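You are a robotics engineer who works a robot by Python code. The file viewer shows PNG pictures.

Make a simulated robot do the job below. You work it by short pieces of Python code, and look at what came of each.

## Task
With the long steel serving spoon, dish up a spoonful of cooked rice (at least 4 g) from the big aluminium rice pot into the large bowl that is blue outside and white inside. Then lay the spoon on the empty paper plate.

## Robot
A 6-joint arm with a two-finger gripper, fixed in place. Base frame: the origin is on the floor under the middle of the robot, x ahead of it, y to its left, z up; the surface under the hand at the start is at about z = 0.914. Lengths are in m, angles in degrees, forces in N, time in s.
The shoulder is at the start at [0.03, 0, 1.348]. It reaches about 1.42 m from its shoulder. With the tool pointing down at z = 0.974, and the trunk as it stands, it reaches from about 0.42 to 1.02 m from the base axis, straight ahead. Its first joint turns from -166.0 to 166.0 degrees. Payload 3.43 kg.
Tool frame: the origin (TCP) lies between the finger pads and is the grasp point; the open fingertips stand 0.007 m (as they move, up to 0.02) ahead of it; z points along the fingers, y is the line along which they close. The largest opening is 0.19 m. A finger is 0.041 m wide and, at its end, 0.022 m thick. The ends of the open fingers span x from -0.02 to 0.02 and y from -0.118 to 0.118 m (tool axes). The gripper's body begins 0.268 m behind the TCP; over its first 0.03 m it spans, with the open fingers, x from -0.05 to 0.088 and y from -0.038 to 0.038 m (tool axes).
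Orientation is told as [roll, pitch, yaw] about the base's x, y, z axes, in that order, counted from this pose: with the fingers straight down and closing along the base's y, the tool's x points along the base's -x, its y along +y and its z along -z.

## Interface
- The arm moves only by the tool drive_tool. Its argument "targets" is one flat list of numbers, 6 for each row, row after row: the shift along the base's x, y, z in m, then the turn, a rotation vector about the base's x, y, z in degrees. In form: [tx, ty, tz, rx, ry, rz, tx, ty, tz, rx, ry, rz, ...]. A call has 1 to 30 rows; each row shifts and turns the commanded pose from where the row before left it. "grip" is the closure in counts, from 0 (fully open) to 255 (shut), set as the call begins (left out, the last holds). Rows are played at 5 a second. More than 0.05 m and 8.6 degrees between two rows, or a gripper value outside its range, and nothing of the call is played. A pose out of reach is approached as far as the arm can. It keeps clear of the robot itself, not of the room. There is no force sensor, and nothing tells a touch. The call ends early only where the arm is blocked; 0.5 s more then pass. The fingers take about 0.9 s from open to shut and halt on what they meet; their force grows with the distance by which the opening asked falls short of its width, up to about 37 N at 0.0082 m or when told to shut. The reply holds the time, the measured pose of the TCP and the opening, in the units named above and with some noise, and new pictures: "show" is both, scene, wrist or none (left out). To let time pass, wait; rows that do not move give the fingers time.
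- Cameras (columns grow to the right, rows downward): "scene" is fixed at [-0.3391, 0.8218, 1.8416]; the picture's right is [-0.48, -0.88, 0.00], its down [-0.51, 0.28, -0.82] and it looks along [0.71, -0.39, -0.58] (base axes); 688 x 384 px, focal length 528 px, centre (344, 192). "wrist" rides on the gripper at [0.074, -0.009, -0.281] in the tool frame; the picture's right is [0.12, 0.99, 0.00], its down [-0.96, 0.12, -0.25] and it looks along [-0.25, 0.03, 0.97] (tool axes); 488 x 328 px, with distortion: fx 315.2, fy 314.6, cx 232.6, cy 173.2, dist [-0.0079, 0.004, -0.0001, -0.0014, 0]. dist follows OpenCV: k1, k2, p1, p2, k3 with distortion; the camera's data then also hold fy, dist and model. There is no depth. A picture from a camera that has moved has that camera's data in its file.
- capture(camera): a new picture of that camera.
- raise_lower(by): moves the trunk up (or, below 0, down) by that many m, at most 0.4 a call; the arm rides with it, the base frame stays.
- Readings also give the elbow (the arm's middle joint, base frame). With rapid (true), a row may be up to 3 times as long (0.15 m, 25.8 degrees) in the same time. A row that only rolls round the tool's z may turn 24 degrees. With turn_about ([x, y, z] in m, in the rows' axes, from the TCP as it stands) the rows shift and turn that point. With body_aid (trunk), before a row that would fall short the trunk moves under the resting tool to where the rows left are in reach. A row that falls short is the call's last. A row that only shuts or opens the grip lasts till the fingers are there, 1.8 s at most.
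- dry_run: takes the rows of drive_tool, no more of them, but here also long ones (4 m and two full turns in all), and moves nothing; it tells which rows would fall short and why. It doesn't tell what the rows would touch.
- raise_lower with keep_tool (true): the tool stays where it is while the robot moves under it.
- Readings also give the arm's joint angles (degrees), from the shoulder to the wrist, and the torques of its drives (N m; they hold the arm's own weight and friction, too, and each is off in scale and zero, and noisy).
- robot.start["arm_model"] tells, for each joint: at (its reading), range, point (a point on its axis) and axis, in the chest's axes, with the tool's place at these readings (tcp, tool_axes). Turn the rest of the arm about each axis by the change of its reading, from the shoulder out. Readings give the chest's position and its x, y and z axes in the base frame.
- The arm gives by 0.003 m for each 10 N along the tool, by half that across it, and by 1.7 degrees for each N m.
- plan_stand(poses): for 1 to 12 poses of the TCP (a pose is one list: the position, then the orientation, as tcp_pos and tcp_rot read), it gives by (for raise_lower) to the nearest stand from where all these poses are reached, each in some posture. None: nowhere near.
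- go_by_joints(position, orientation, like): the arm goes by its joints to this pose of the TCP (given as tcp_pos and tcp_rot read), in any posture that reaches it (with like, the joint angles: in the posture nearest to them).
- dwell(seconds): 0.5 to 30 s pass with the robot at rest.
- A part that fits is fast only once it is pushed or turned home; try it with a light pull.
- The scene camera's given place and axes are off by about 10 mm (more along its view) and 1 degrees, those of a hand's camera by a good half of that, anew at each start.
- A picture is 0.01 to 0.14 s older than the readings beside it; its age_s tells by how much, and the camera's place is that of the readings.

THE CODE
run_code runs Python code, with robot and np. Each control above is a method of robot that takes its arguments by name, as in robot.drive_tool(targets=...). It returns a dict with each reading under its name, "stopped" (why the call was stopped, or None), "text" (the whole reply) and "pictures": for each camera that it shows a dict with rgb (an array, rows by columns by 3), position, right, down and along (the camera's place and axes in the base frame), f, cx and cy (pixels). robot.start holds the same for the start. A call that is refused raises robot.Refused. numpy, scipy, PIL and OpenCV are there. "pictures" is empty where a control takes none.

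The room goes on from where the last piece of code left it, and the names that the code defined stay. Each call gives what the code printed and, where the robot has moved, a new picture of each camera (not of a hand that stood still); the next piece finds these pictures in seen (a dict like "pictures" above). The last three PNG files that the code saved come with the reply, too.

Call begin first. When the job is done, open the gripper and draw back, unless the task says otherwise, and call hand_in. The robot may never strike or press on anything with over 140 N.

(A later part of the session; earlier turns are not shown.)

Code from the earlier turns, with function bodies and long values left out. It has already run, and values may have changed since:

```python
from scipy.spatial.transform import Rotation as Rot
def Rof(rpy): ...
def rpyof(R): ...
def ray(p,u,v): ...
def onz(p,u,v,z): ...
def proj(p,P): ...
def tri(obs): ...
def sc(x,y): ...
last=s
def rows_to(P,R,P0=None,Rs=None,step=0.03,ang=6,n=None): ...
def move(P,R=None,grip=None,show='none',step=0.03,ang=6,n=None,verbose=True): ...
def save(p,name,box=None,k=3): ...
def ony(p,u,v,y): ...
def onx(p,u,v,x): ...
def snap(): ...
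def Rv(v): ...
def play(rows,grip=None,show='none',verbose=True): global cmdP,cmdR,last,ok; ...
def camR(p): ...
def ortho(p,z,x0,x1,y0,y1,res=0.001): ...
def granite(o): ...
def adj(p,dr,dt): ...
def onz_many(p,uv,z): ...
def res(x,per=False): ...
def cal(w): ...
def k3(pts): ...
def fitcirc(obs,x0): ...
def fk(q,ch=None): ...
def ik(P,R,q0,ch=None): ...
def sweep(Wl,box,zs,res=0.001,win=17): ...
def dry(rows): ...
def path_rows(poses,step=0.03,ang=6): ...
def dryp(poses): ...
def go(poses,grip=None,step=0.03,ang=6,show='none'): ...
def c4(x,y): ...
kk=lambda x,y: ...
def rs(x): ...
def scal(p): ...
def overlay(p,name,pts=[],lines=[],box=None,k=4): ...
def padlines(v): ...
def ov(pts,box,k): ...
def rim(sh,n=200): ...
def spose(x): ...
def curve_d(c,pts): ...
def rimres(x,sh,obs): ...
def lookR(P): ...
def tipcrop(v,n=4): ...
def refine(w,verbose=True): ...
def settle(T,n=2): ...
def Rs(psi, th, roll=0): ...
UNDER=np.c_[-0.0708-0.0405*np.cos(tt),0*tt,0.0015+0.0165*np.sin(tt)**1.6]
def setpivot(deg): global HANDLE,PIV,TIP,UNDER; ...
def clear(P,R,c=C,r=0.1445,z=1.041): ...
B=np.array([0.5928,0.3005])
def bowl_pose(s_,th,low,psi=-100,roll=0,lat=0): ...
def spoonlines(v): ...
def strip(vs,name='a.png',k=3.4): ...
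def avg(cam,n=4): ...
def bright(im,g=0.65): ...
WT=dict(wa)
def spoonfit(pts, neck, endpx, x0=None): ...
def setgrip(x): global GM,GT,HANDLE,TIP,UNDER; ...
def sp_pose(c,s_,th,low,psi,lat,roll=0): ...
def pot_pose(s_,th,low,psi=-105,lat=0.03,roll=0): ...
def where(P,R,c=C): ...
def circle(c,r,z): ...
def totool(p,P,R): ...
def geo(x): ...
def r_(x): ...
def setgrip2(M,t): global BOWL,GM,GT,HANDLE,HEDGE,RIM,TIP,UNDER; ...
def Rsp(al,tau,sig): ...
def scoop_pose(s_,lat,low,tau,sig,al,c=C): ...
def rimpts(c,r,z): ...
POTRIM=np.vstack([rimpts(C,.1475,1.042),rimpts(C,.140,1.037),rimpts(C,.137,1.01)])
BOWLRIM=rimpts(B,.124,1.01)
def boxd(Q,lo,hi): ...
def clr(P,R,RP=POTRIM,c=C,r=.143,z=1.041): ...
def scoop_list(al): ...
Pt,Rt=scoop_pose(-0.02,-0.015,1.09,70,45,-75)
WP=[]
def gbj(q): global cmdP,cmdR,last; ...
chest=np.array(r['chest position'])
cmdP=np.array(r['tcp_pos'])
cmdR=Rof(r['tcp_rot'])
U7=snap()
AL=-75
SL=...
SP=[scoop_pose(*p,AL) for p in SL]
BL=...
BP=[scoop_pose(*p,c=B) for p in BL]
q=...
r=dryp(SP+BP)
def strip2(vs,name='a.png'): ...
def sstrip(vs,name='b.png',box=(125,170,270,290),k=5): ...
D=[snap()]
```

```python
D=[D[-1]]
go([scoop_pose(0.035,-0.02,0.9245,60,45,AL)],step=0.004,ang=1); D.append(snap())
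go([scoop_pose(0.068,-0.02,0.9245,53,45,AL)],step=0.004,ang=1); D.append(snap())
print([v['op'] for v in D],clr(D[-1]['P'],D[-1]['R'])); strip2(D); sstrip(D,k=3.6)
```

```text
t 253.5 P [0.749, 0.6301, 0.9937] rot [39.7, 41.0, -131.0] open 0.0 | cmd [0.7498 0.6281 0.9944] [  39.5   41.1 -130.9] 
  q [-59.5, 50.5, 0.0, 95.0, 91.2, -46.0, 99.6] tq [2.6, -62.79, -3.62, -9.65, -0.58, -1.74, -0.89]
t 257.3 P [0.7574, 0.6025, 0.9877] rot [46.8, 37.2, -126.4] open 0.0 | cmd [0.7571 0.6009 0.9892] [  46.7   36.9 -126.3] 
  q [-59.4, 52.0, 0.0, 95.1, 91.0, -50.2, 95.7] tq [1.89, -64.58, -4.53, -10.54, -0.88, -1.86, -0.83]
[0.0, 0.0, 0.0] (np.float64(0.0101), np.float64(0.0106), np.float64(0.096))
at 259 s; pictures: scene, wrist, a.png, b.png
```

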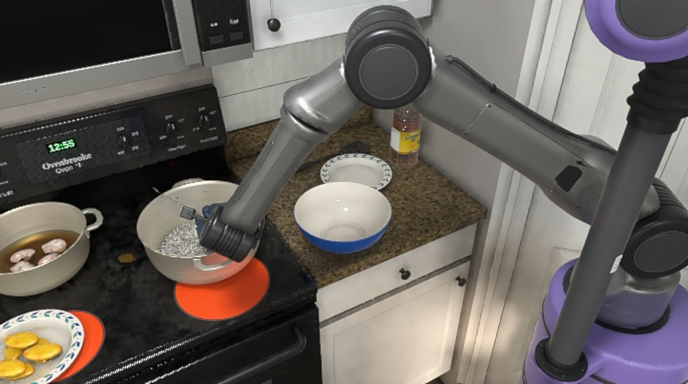

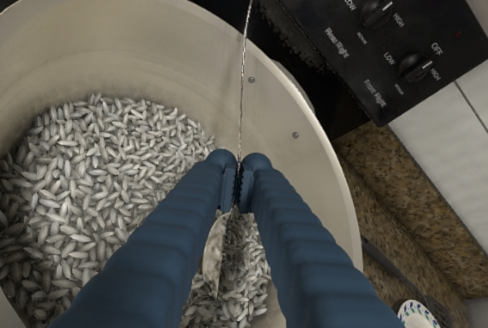

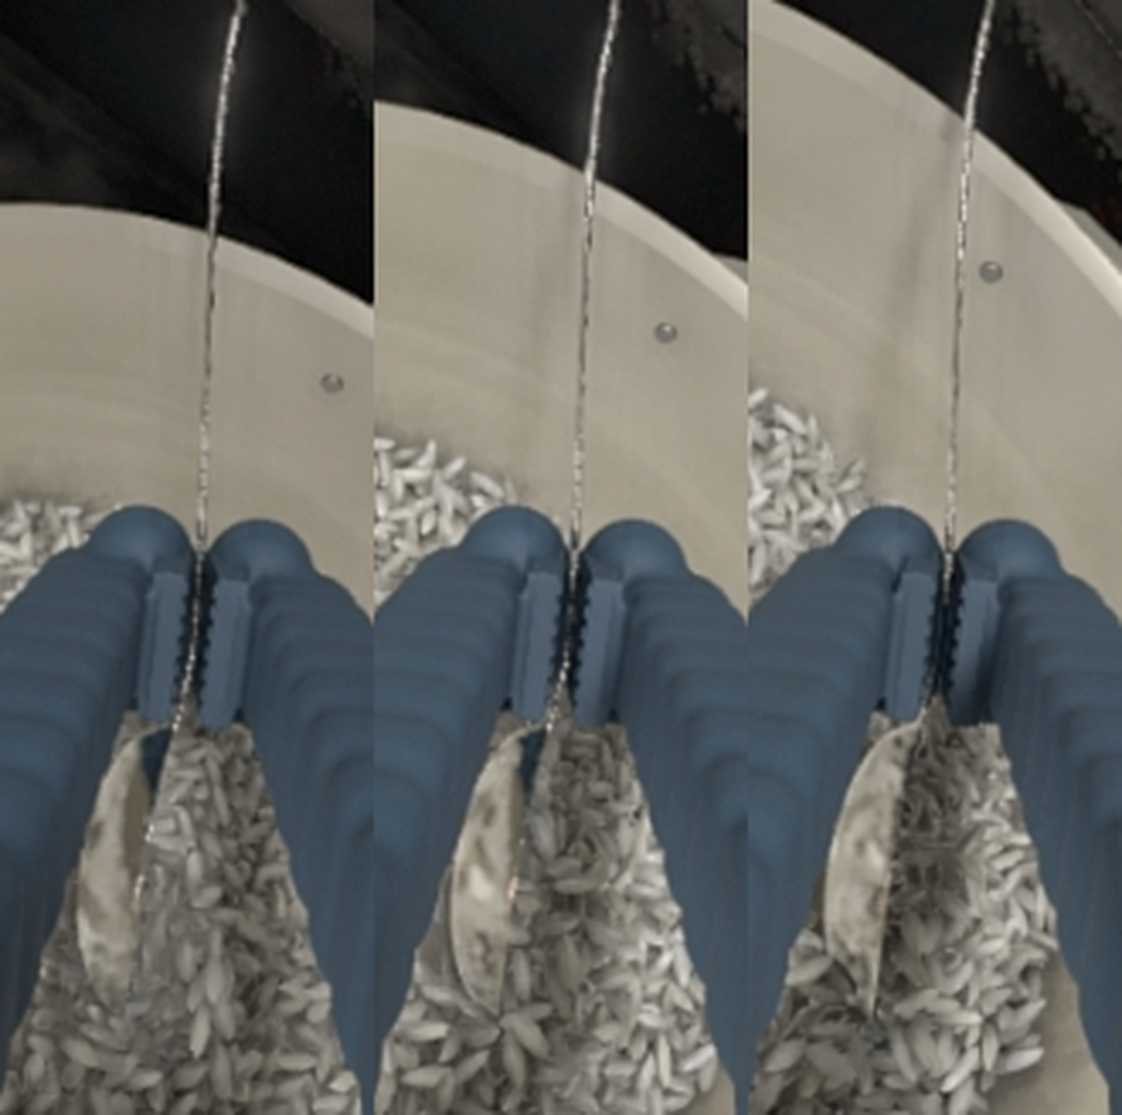

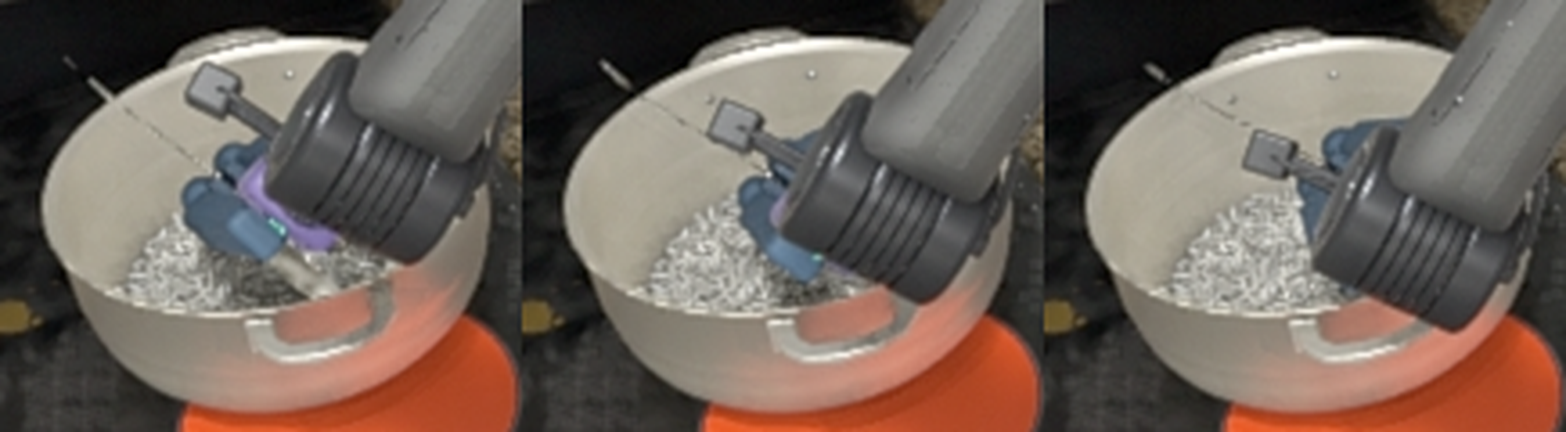

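```python
LL=[(0.076,-0.019,0.932,50,45),(0.082,-0.016,0.943,45.5,45),(0.084,-0.012,0.96,39.5,44),(0.083,-0.005,0.98,32,43),(0.082,0,1.0,24.5,44),(0.078,0,1.03,13,50),(0.07,0,1.07,3,50),(0.06,0,1.10,0,50)]
LP=[scoop_pose(*p,AL) for p in LL]
for p,(P,R) in zip(LL,LP): print(p,[float(x) for x in clr(P,R)])
go(LP[:4],step=0.004,ang=1.2); D=[snap()]
go(LP[4:],step=0.006,ang=1.5); D.append(snap())
save(np.hstack([bright(v['w']['rgb'][190:328,180:290],0.8) for v in D]),'a.png',k=7); sstrip(D,box=(150,150,290,280),k=5.5)
```

```text
(0.076, -0.019, 0.932, 50, 45) [0.0121, 0.0134, 0.106]
(0.082, -0.016, 0.943, 45.5, 45) [0.0115, 0.0143, 0.111]
(0.084, -0.012, 0.96, 39.5, 44) [0.0146, 0.0138, 0.114]
(0.083, -0.005, 0.98, 32, 43) [0.0153, 0.0127, 0.114]
(0.082, 0, 1.0, 24.5, 44) [0.0146, 0.0135, 0.114]
(0.078, 0, 1.03, 13, 50) [0.0146, 0.0137, 0.111]
(0.07, 0, 1.07, 3, 50) [0.0352, 0.0218, 0.103]
(0.06, 0, 1.1, 0, 50) [0.0589, 0.0409, 0.094]
t 266.2 P [0.7696, 0.6042, 1.0252] rot [65.4, 23.3, -115.5] open 0.0 | cmd [0.7704 0.6029 1.0271] [  65.2   23.2 -115.4] 
  q [-62.4, 57.4, 0.0, 86.4, 94.1, -64.9, 75.8] tq [0.53, -68.66, -5.03, -10.86, -1.61, -2.2, -0.74]
t 273.9 P [0.775, 0.6299, 1.1183] rot [85.8, -2.3, -118.7] open 0.0 | cmd [0.7742 0.6293 1.1181] [  85.3   -2.1 -118.6] 
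  q [-65.3, 70.3, 0.0, 59.0, 95.9, -90.6, 37.2] tq [0.81, -76.79, -3.8, -13.41, -1.63, -1.67, -0.76]
at 275 s; pictures: scene, wrist, a.png, b.png
```

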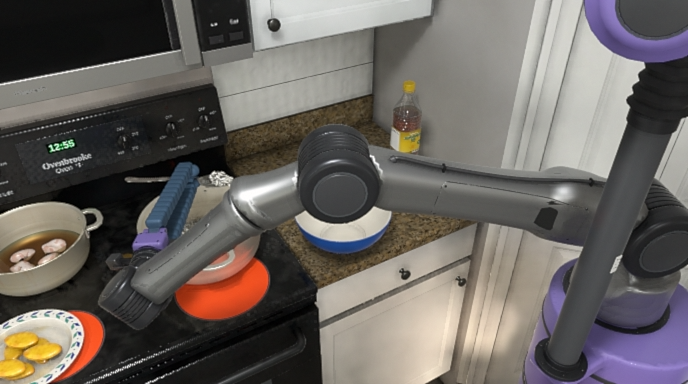

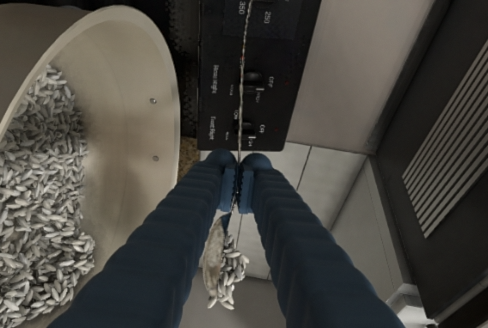

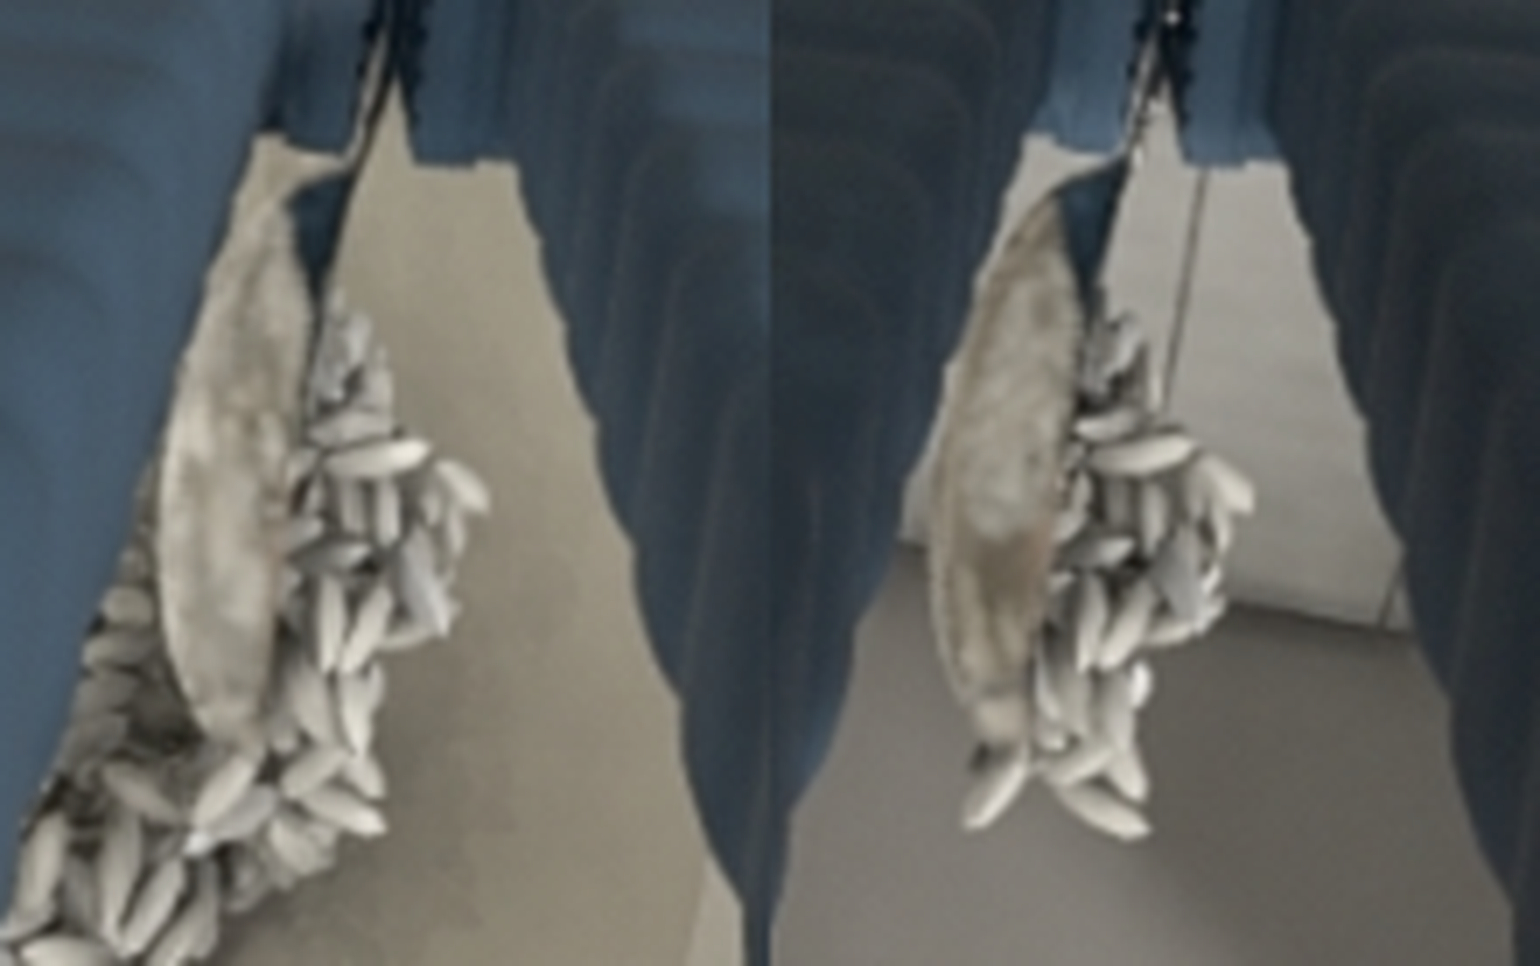

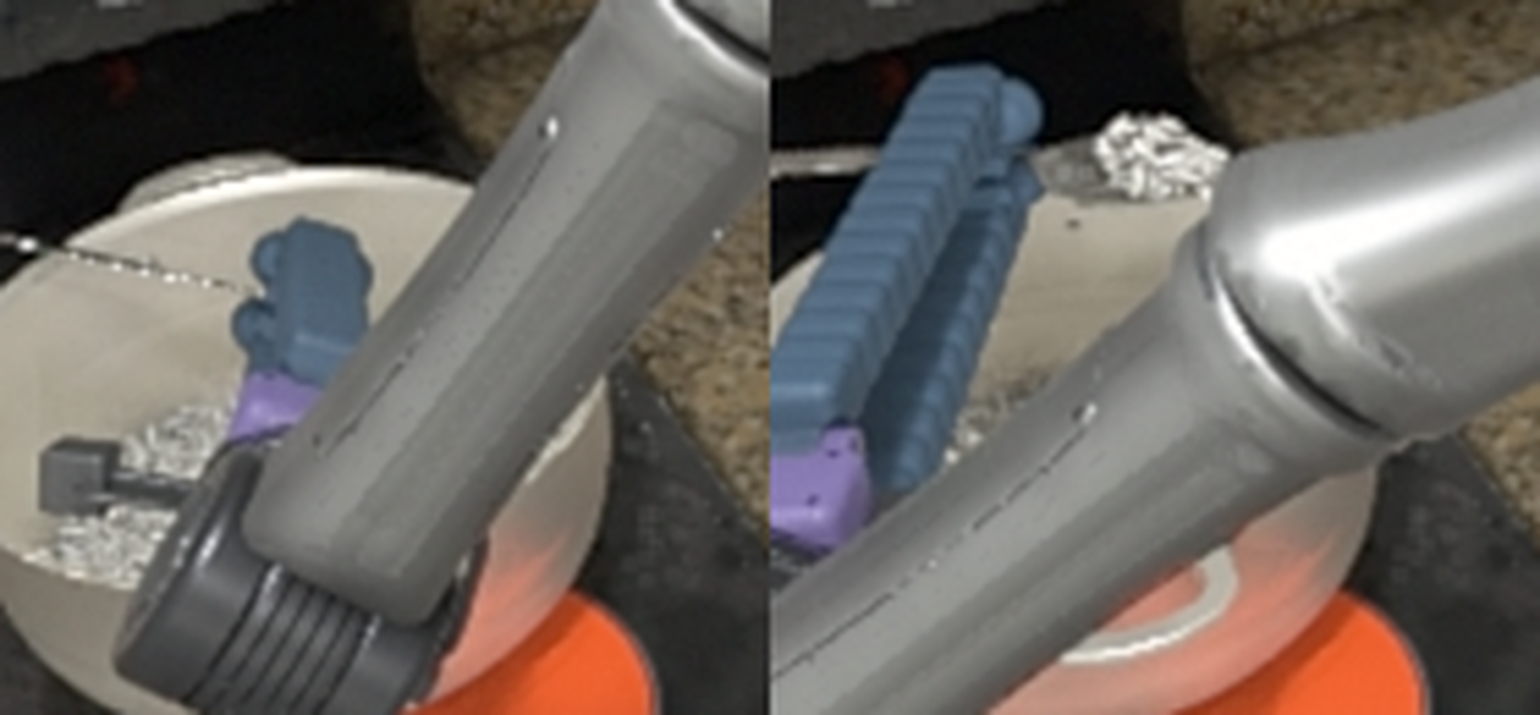

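```python
Pq,Rq=scoop_pose(0.04,-0.02,1.11,-6,35,AL-12); print(clr(Pq,Rq),ik(Pq,Rq,last['joint angles']))
go([(Pq,Rq)],step=0.005,ang=1); D=[snap()]
a=0.005
play([[0,a,0,0,0,0],[0,-a,0,0,0,0]]*3+[[0]*6]+[[a,0,0,0,0,0],[-a,0,0,0,0,0]]*3); robot.dwell(seconds=1); D.append(snap())
save(np.hstack([bright(v['w']['rgb'][190:328,180:290],0.8) for v in D]),'a.png',k=7); sstrip(D,box=(160,150,270,220),k=7)
```

```text
(np.float64(0.0506), np.float64(0.033), np.float64(0.084)) (array([-68.027 ,  69.5579,   0.    ,  63.1517,  94.1243, -91.8052,  35.4048]), np.float64(5.5490193730011354e-14))
t 276.7 P [0.7377, 0.6504, 1.12] rot [88.6, -7.4, -115.9] open 0.0 | cmd [0.7379 0.6484 1.1225] [  88.2   -7.4 -115.9] 
  q [-68.1, 69.6, 0.0, 63.3, 93.8, -92.1, 35.7] tq [0.73, -76.27, -5.29, -13.97, -1.39, -1.77, -0.71]
t 280.2 P [0.7391, 0.6498, 1.1205] rot [88.4, -7.7, -115.8] open 0.0 | cmd [0.7379 0.6484 1.1225] [  88.2   -7.4 -115.9] 
  q [-68.0, 69.7, 0.0, 63.0, 93.8, -92.0, 35.1] tq [0.8, -74.36, -3.82, -12.61, -1.82, -1.82, -0.81]
at 282 s; pictures: scene, wrist, a.png, b.png
```

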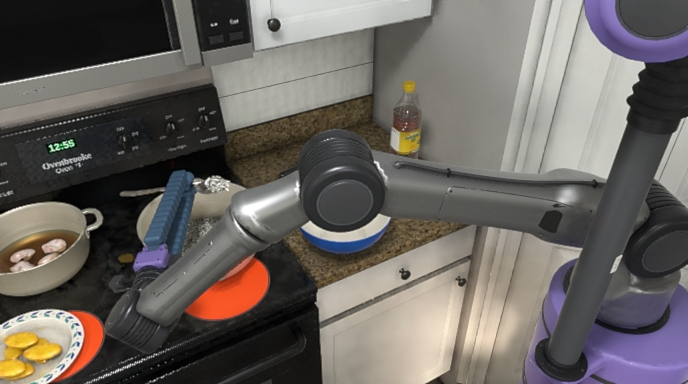

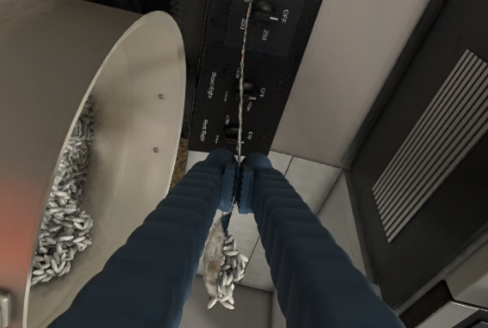

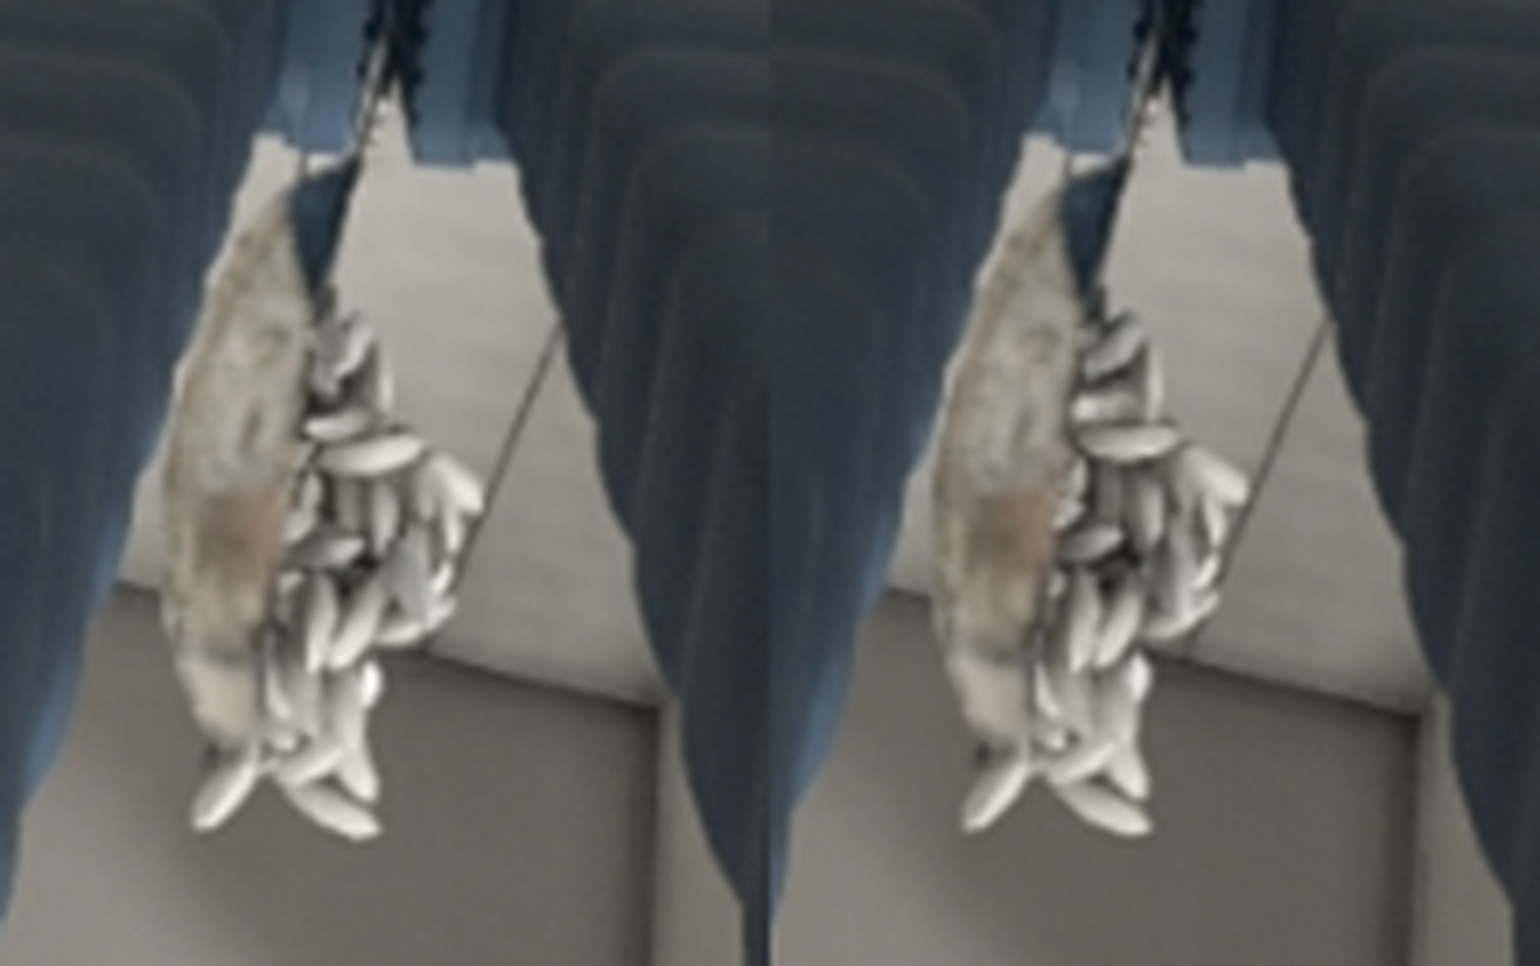

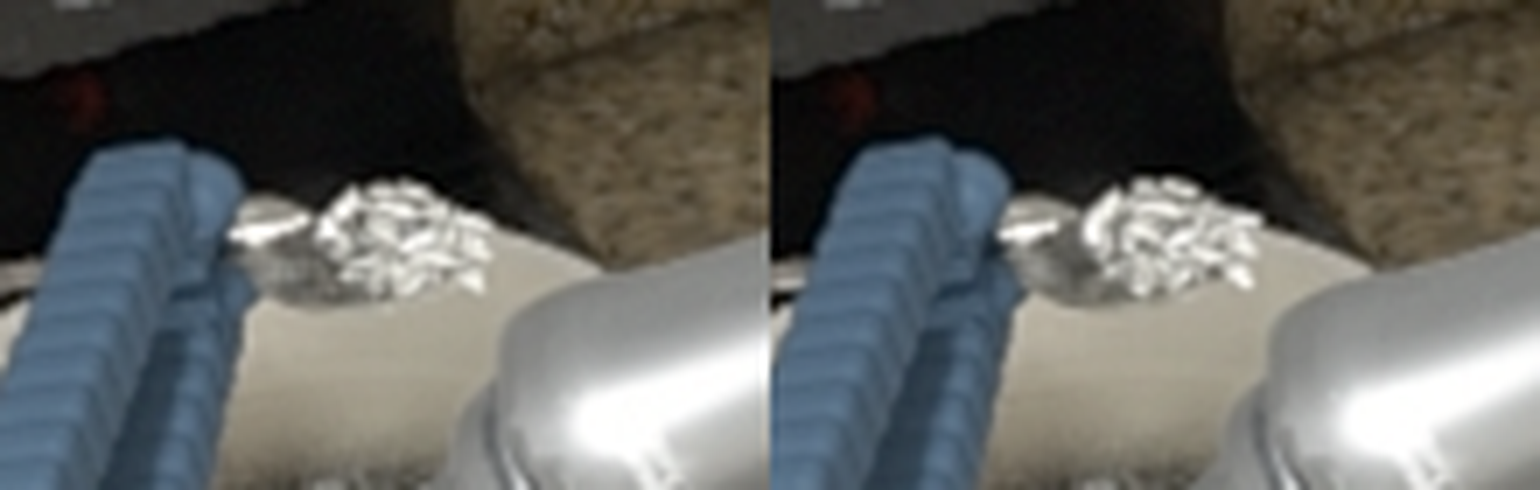

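```python
BL=[(-0.01,0,1.11,-5,35,-97),(-0.015,0,1.075,2,40,-97),(-0.015,0,1.03,18,45,-97),(-0.015,0,0.99,36,45,-97),(-0.015,0,0.96,52,45,-97),(-0.01,0,0.945,66,47,-97),(-0.005,0,0.945,80,50,-97),(0.0,0,0.95,92,52,-100),(0.0,0,0.955,105,55,-105)]
BP=[scoop_pose(*p,c=B) for p in BL]
q=np.array(last['joint angles'])
for p,(P,R) in zip(BL,BP):
    q,e=ik(P,R,q); print(p,[float(x) for x in clr(P,R,BOWLRIM,B,.123,1.01)],'pot',float(clr(P,R)[1]),np.linalg.norm((P+HEDGE@R.T)[:,None]-POTRIM[None,::4],axis=2).min().round(3),(P-0.415*R[:,2]).round(2),q.round(0))
r=dryp(BP)
print('carry',[float(clr(cmdP+(BP[0][0]-cmdP)*t,cmdR)[1]) for t in np.linspace(0,1,6)])
```

```text
(-0.01, 0, 1.11, -5, 35, -97) [0.0997, 0.0646, 0.049] pot 0.0931 0.052 [0.31 0.6  1.14] [-65.  54.   0. 108. 101. -91.  66.]
(-0.015, 0, 1.075, 2, 40, -97) [0.0786, 0.04, 0.053] pot 0.0644 0.042 [0.34 0.63 1.14] [-64.  56.   0. 102. 106. -90.  68.]
(-0.015, 0, 1.03, 18, 45, -97) [0.0558, 0.016, 0.051] pot 0.0651 0.054 [0.36 0.63 1.18] [-62.  53.   0. 101. 110. -82.  77.]
(-0.015, 0, 0.99, 36, 45, -97) [0.0415, 0.0098, 0.047] pot 0.0768 0.073 [0.36 0.57 1.22] [-60.  47.   0. 110. 108. -70.  93.]
(-0.015, 0, 0.96, 52, 45, -97) [0.036, 0.0124, 0.044] pot 0.0916 0.099 [0.35 0.51 1.25] [-58.  41.   0. 119. 100. -58. 111.]
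(-0.01, 0, 0.945, 66, 47, -97) [0.0374, 0.0188, 0.039] pot 0.1122 0.133 [0.35 0.44 1.28] [-54.  36.   0. 127.  90. -49. 128.]
(-0.005, 0, 0.945, 80, 50, -97) [0.0422, 0.0288, 0.037] pot 0.1334 0.169 [0.36 0.36 1.31] [-48.  30.   0. 134.  73. -39. 147.]
(0.0, 0, 0.95, 92, 52, -100) [0.0448, 0.0301, 0.037] pot 0.1527 0.201 [0.36 0.29 1.32] [-42.  27.   0. 140.  55. -36. 170.]
(0.0, 0, 0.955, 105, 55, -105) [0.0397, 0.0198, 0.038] pot 0.165 0.214 [0.36 0.24 1.31] [-36.  26.   0. 145.  34. -37. 197.]
would fall short: row 9 (row 9: joint 6 at its end (1 is at the shoulder); short by 0.011 m and 11.0 degrees; another posture of the arm reaches the last pose; with body_aid the robot looks for a place from which the rows are in reach)
carry [0.033, 0.0335, 0.0333, 0.0285, 0.061, 0.1171]
at 282 s; pictures: scene, wrist
```

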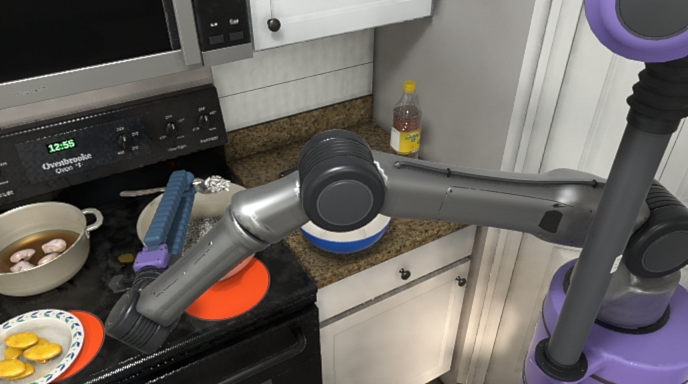

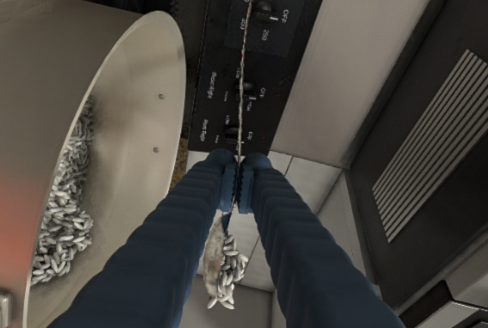

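```python
BL=[(-0.01,0,1.11,-5,35,-97),(-0.015,0,1.08,2,40,-97),(-0.015,0,1.035,18,46,-98),(-0.015,0,0.995,36,47,-103),(-0.015,0,0.965,52,48,-110),(-0.01,0,0.95,66,50,-116),(-0.005,0,0.95,80,54,-120),(0.0,0,0.955,92,58,-125),(0.0,0,0.96,105,60,-135)]
BP=[scoop_pose(*p,c=B) for p in BL]
q=np.array(last['joint angles'])
for p,(P,R) in zip(BL,BP):
    q,e=ik(P,R,q); print(p,[float(x) for x in clr(P,R,BOWLRIM,B,.123,1.01)],'pot',float(clr(P,R)[1]),(P-0.415*R[:,2]).round(2),q.round(0))
r=dryp(BP)
# eased carry
P0,R0c=cmdP.copy(),cmdR.copy(); P1,R1=BP[0]; n=30
w=np.sin(np.pi*(np.arange(n)+.5)/n)**1.0; w/=w.sum()
rv=Rot.from_matrix(R1@R0c.T).as_rotvec(degrees=True)
play([list((P1-P0)*k)+list(rv*k) for k in w]); D.append(snap())
save(np.hstack([bright(v['w']['rgb'][190:328,180:290],0.8) for v in D[-2:]]),'a.png',k=7)
```

```text
(-0.01, 0, 1.11, -5, 35, -97) [0.0997, 0.0646, 0.049] pot 0.0931 [0.31 0.6  1.14] [-65.  54.   0. 108. 101. -91.  66.]
(-0.015, 0, 1.08, 2, 40, -97) [0.0836, 0.0443, 0.053] pot 0.066 [0.34 0.63 1.14] [-64.  56.   0. 102. 106. -90.  68.]
(-0.015, 0, 1.035, 18, 46, -98) [0.0603, 0.0191, 0.051] pot 0.0648 [0.37 0.63 1.18] [-62.  53.   0.  99. 112. -83.  76.]
(-0.015, 0, 0.995, 36, 47, -103) [0.0444, 0.0096, 0.047] pot 0.0677 [0.4  0.6  1.23] [-59.  48.   0. 102. 115. -73.  88.]
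(-0.015, 0, 0.965, 52, 48, -110) [0.0362, 0.0118, 0.044] pot 0.0823 [0.42 0.56 1.26] [-55.  44.   0. 106. 117. -65. 101.]
(-0.01, 0, 0.95, 66, 50, -116) [0.0359, 0.0179, 0.04] pot 0.1124 [0.42 0.51 1.29] [-52.  39.   0. 112. 116. -56. 114.]
(-0.005, 0, 0.95, 80, 54, -120) [0.0375, 0.0259, 0.038] pot 0.1443 [0.42 0.44 1.33] [-48.  33.   0. 120. 111. -45. 129.]
(0.0, 0, 0.955, 92, 58, -125) [0.0355, 0.0238, 0.038] pot 0.169 [0.41 0.37 1.34] [-45.  29.   0. 127. 102. -37. 147.]
(0.0, 0, 0.96, 105, 60, -135) [0.0333, 0.0179, 0.038] pot 0.189 [0.37 0.34 1.33] [-44.  27.   0. 134.  87. -36. 177.]
every row is in reach
t 288.0 P [0.6458, 0.3602, 1.1219] rot [87.8, -6.9, -125.6] open 0.0 | cmd [0.6451 0.3597 1.1234] [  87.7   -6.5 -125.8] 
  q [-65.2, 54.3, 0.0, 107.6, 101.3, -91.4, 65.3] tq [0.04, -61.66, -3.89, -8.48, -0.99, -2.56, -0.75]
at 288 s; pictures: scene, wrist, a.png
```

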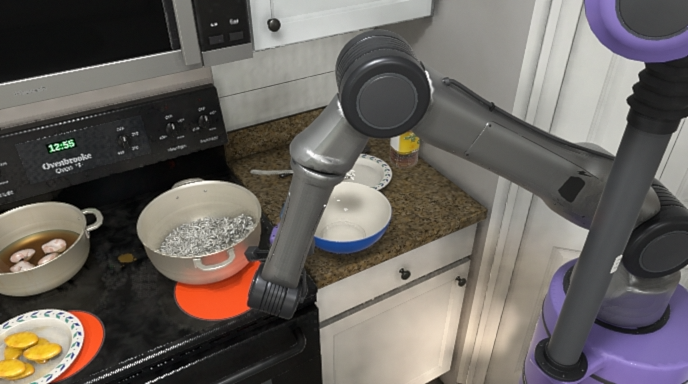

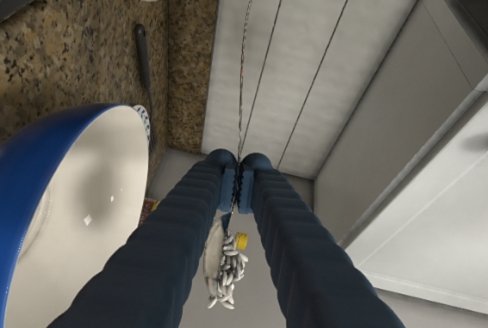

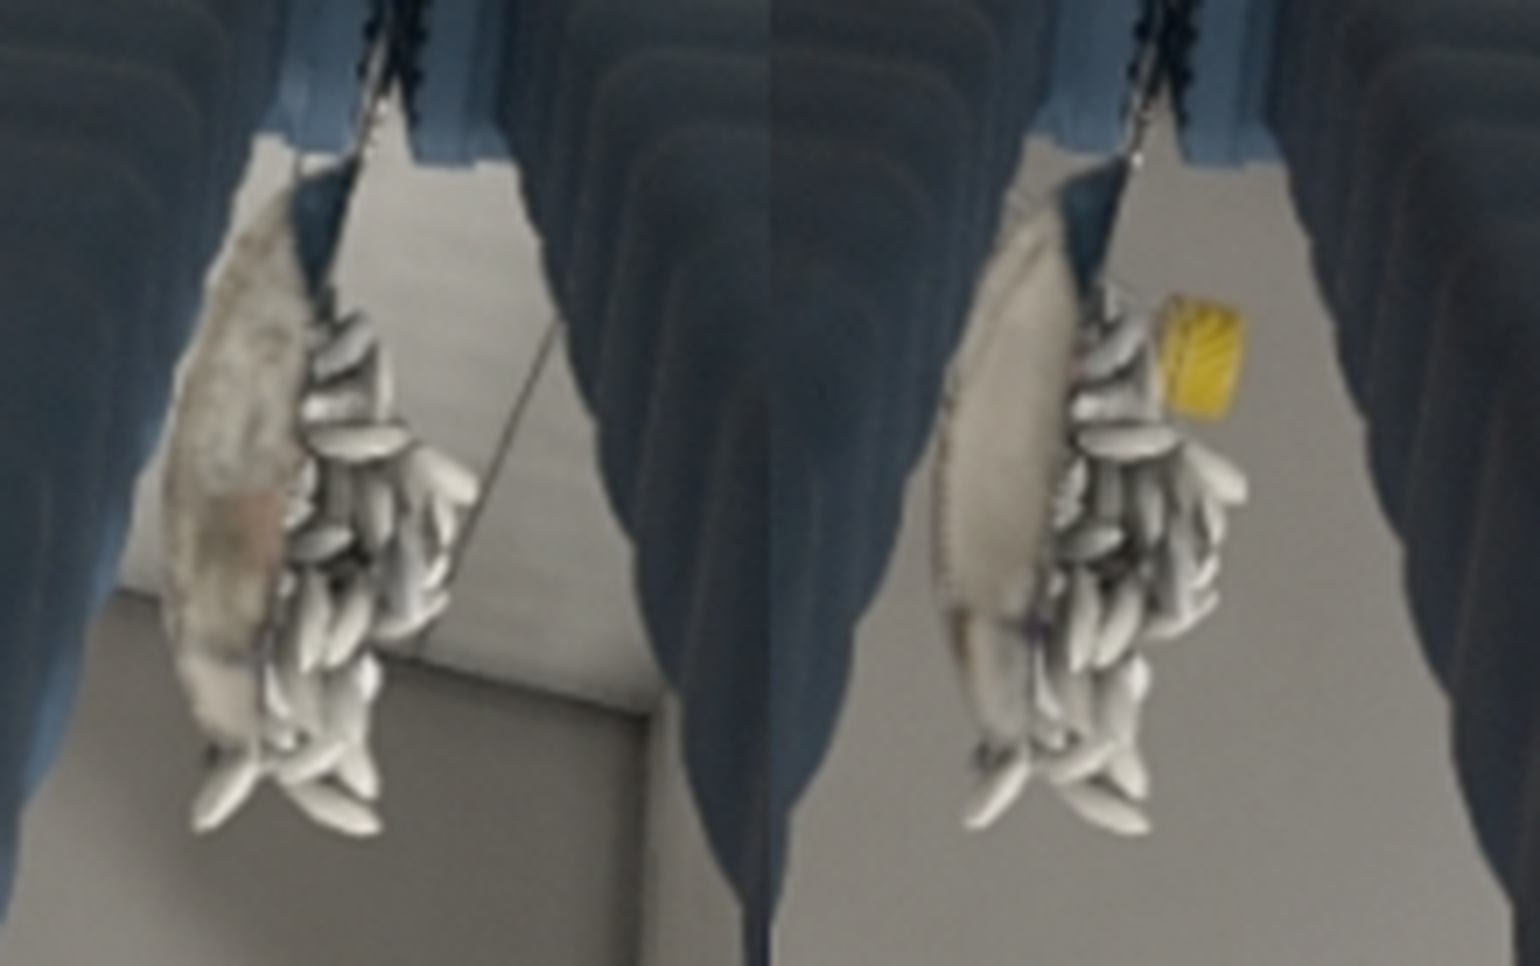

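```python
BL[3]=(-0.012,0,0.998,36,47,-103); BL[4]=(-0.012,0,0.968,52,48,-110)
BP=[scoop_pose(*p,c=B) for p in BL]
go(BP[1:5],step=0.006,ang=2); D=[snap()]
go(BP[5:8],step=0.005,ang=2); robot.dwell(seconds=1); D.append(snap())
save(np.hstack([bright(v['w']['rgb'][170:328,150:320],0.9) for v in D]),'a.png',k=4.5); sstrip(D,box=(280,150,410,270),k=6)
```

```text
t 296.0 P [0.6574, 0.3169, 1.0283] rot [46.3, 34.3, -163.5] open 0.0 | cmd [0.6583 0.3168 1.0291] [  45.9   34.4 -163.6] 
  q [-55.3, 43.8, 0.0, 106.3, 117.1, -65.1, 100.7] tq [1.67, -57.31, -5.12, -10.41, -1.26, -1.65, -0.36]
t 301.5 P [0.6411, 0.2633, 1.017] rot [-5.2, 38.5, 146.2] open 0.0 | cmd [0.6426 0.2623 1.0184] [ -5.5  38.4 146.2] 
  q [-44.9, 28.7, 0.0, 127.0, 102.3, -37.2, 146.7] tq [-0.19, -43.59, -5.95, -9.21, -0.81, -1.16, -0.81]
at 304 s; pictures: scene, wrist, a.png, b.png
```

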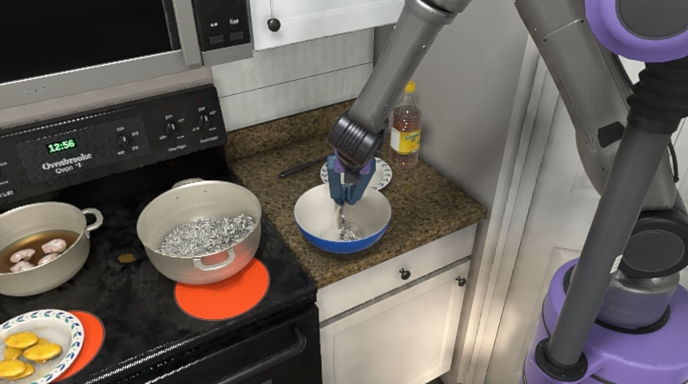

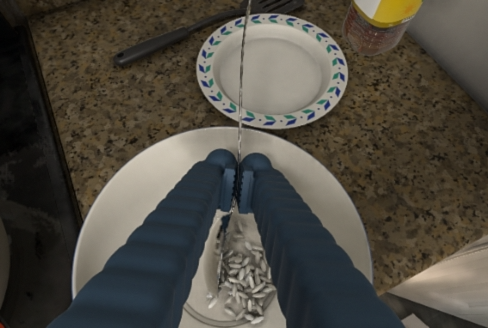

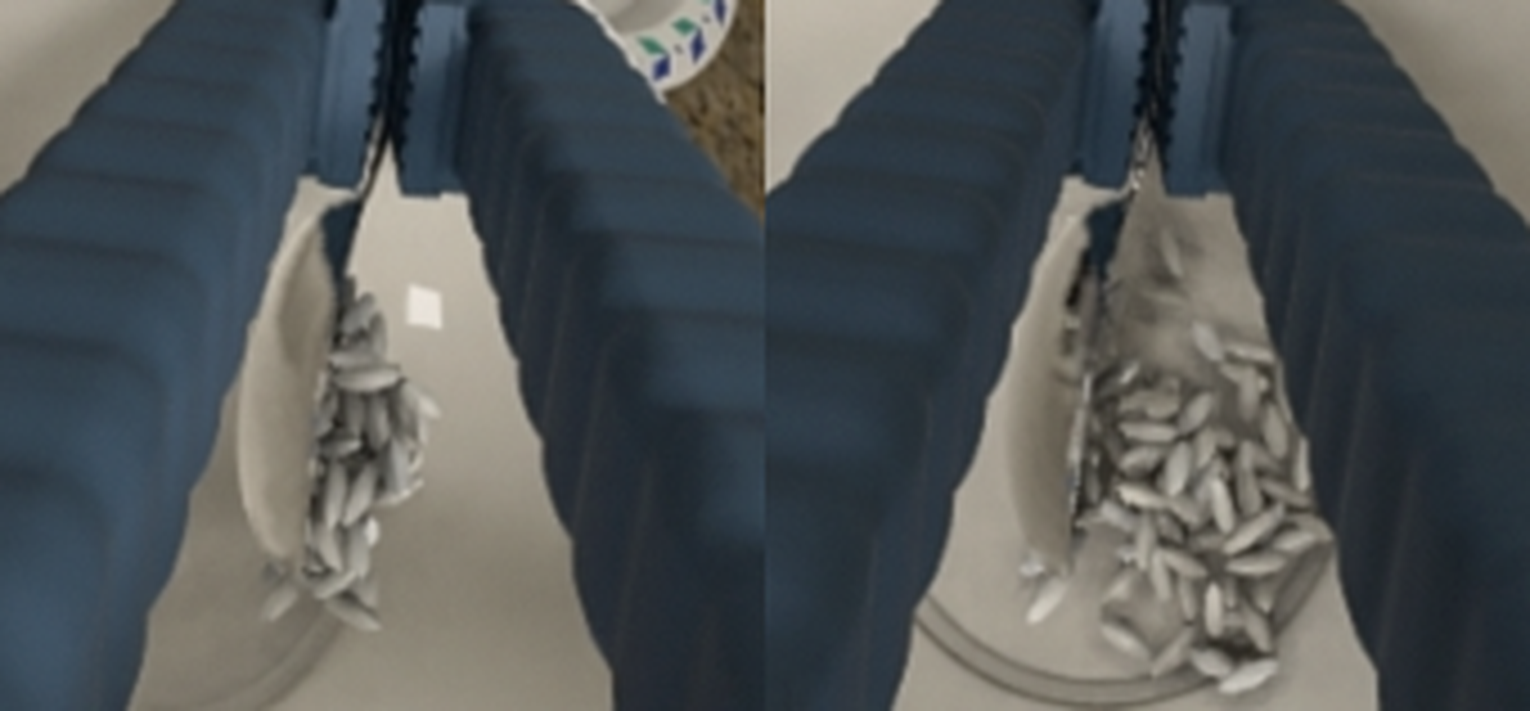

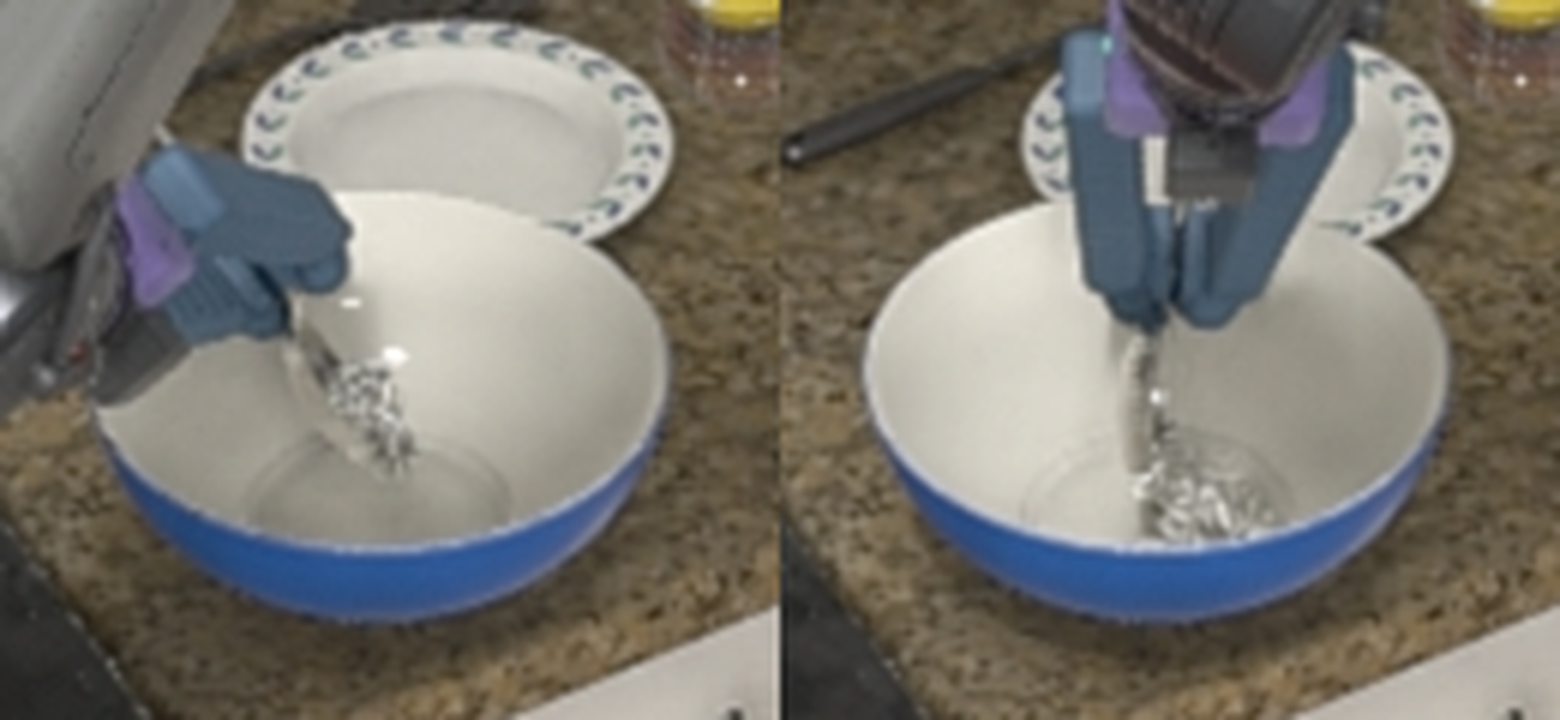

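```python
Pp,Rp=scoop_pose(0.0,0,0.965,102,62,-132,c=B); print(clr(Pp,Rp,BOWLRIM,B,.123,1.01),ik(Pp,Rp,last['joint angles']))
go([(Pp,Rp)],step=0.005,ang=2); D=[snap()]
a=0.018
play([[0,0,a,0,0,0],[0,0,-a,0,0,0]]*5); robot.dwell(seconds=1); D.append(snap())
save(np.hstack([bright(v['w']['rgb'][170:328,150:320],0.9) for v in D]),'a.png',k=4.5); sstrip(D,box=(280,150,410,270),k=6)
```

```text
(np.float64(0.0343), np.float64(0.0184), np.float64(0.038)) (array([-42.2112,  25.7127,   0.    , 132.2186,  91.4186, -32.1277, 166.486 ]), np.float64(4.602076869397157e-14))
t 308.9 P [0.635, 0.2532, 1.0213] rot [-17.2, 34.0, 132.8] open 0.0 | cmd [0.636  0.2515 1.0217] [-17.7  34.  132.4] 
  q [-42.5, 25.7, 0.0, 131.8, 93.1, -32.3, 164.8] tq [1.69, -41.87, -3.51, -10.13, -0.74, -0.99, -0.8]
t 312.6 P [0.6342, 0.2524, 1.0191] rot [-17.3, 33.9, 132.7] open 0.0 | cmd [0.636  0.2515 1.0217] [-17.7  34.  132.4] 
  q [-42.4, 25.7, 0.0, 132.1, 92.2, -32.2, 165.7] tq [1.79, -45.0, -6.4, -10.95, -0.72, -1.14, -0.61]
at 314 s; pictures: scene, wrist, a.png, b.png
```

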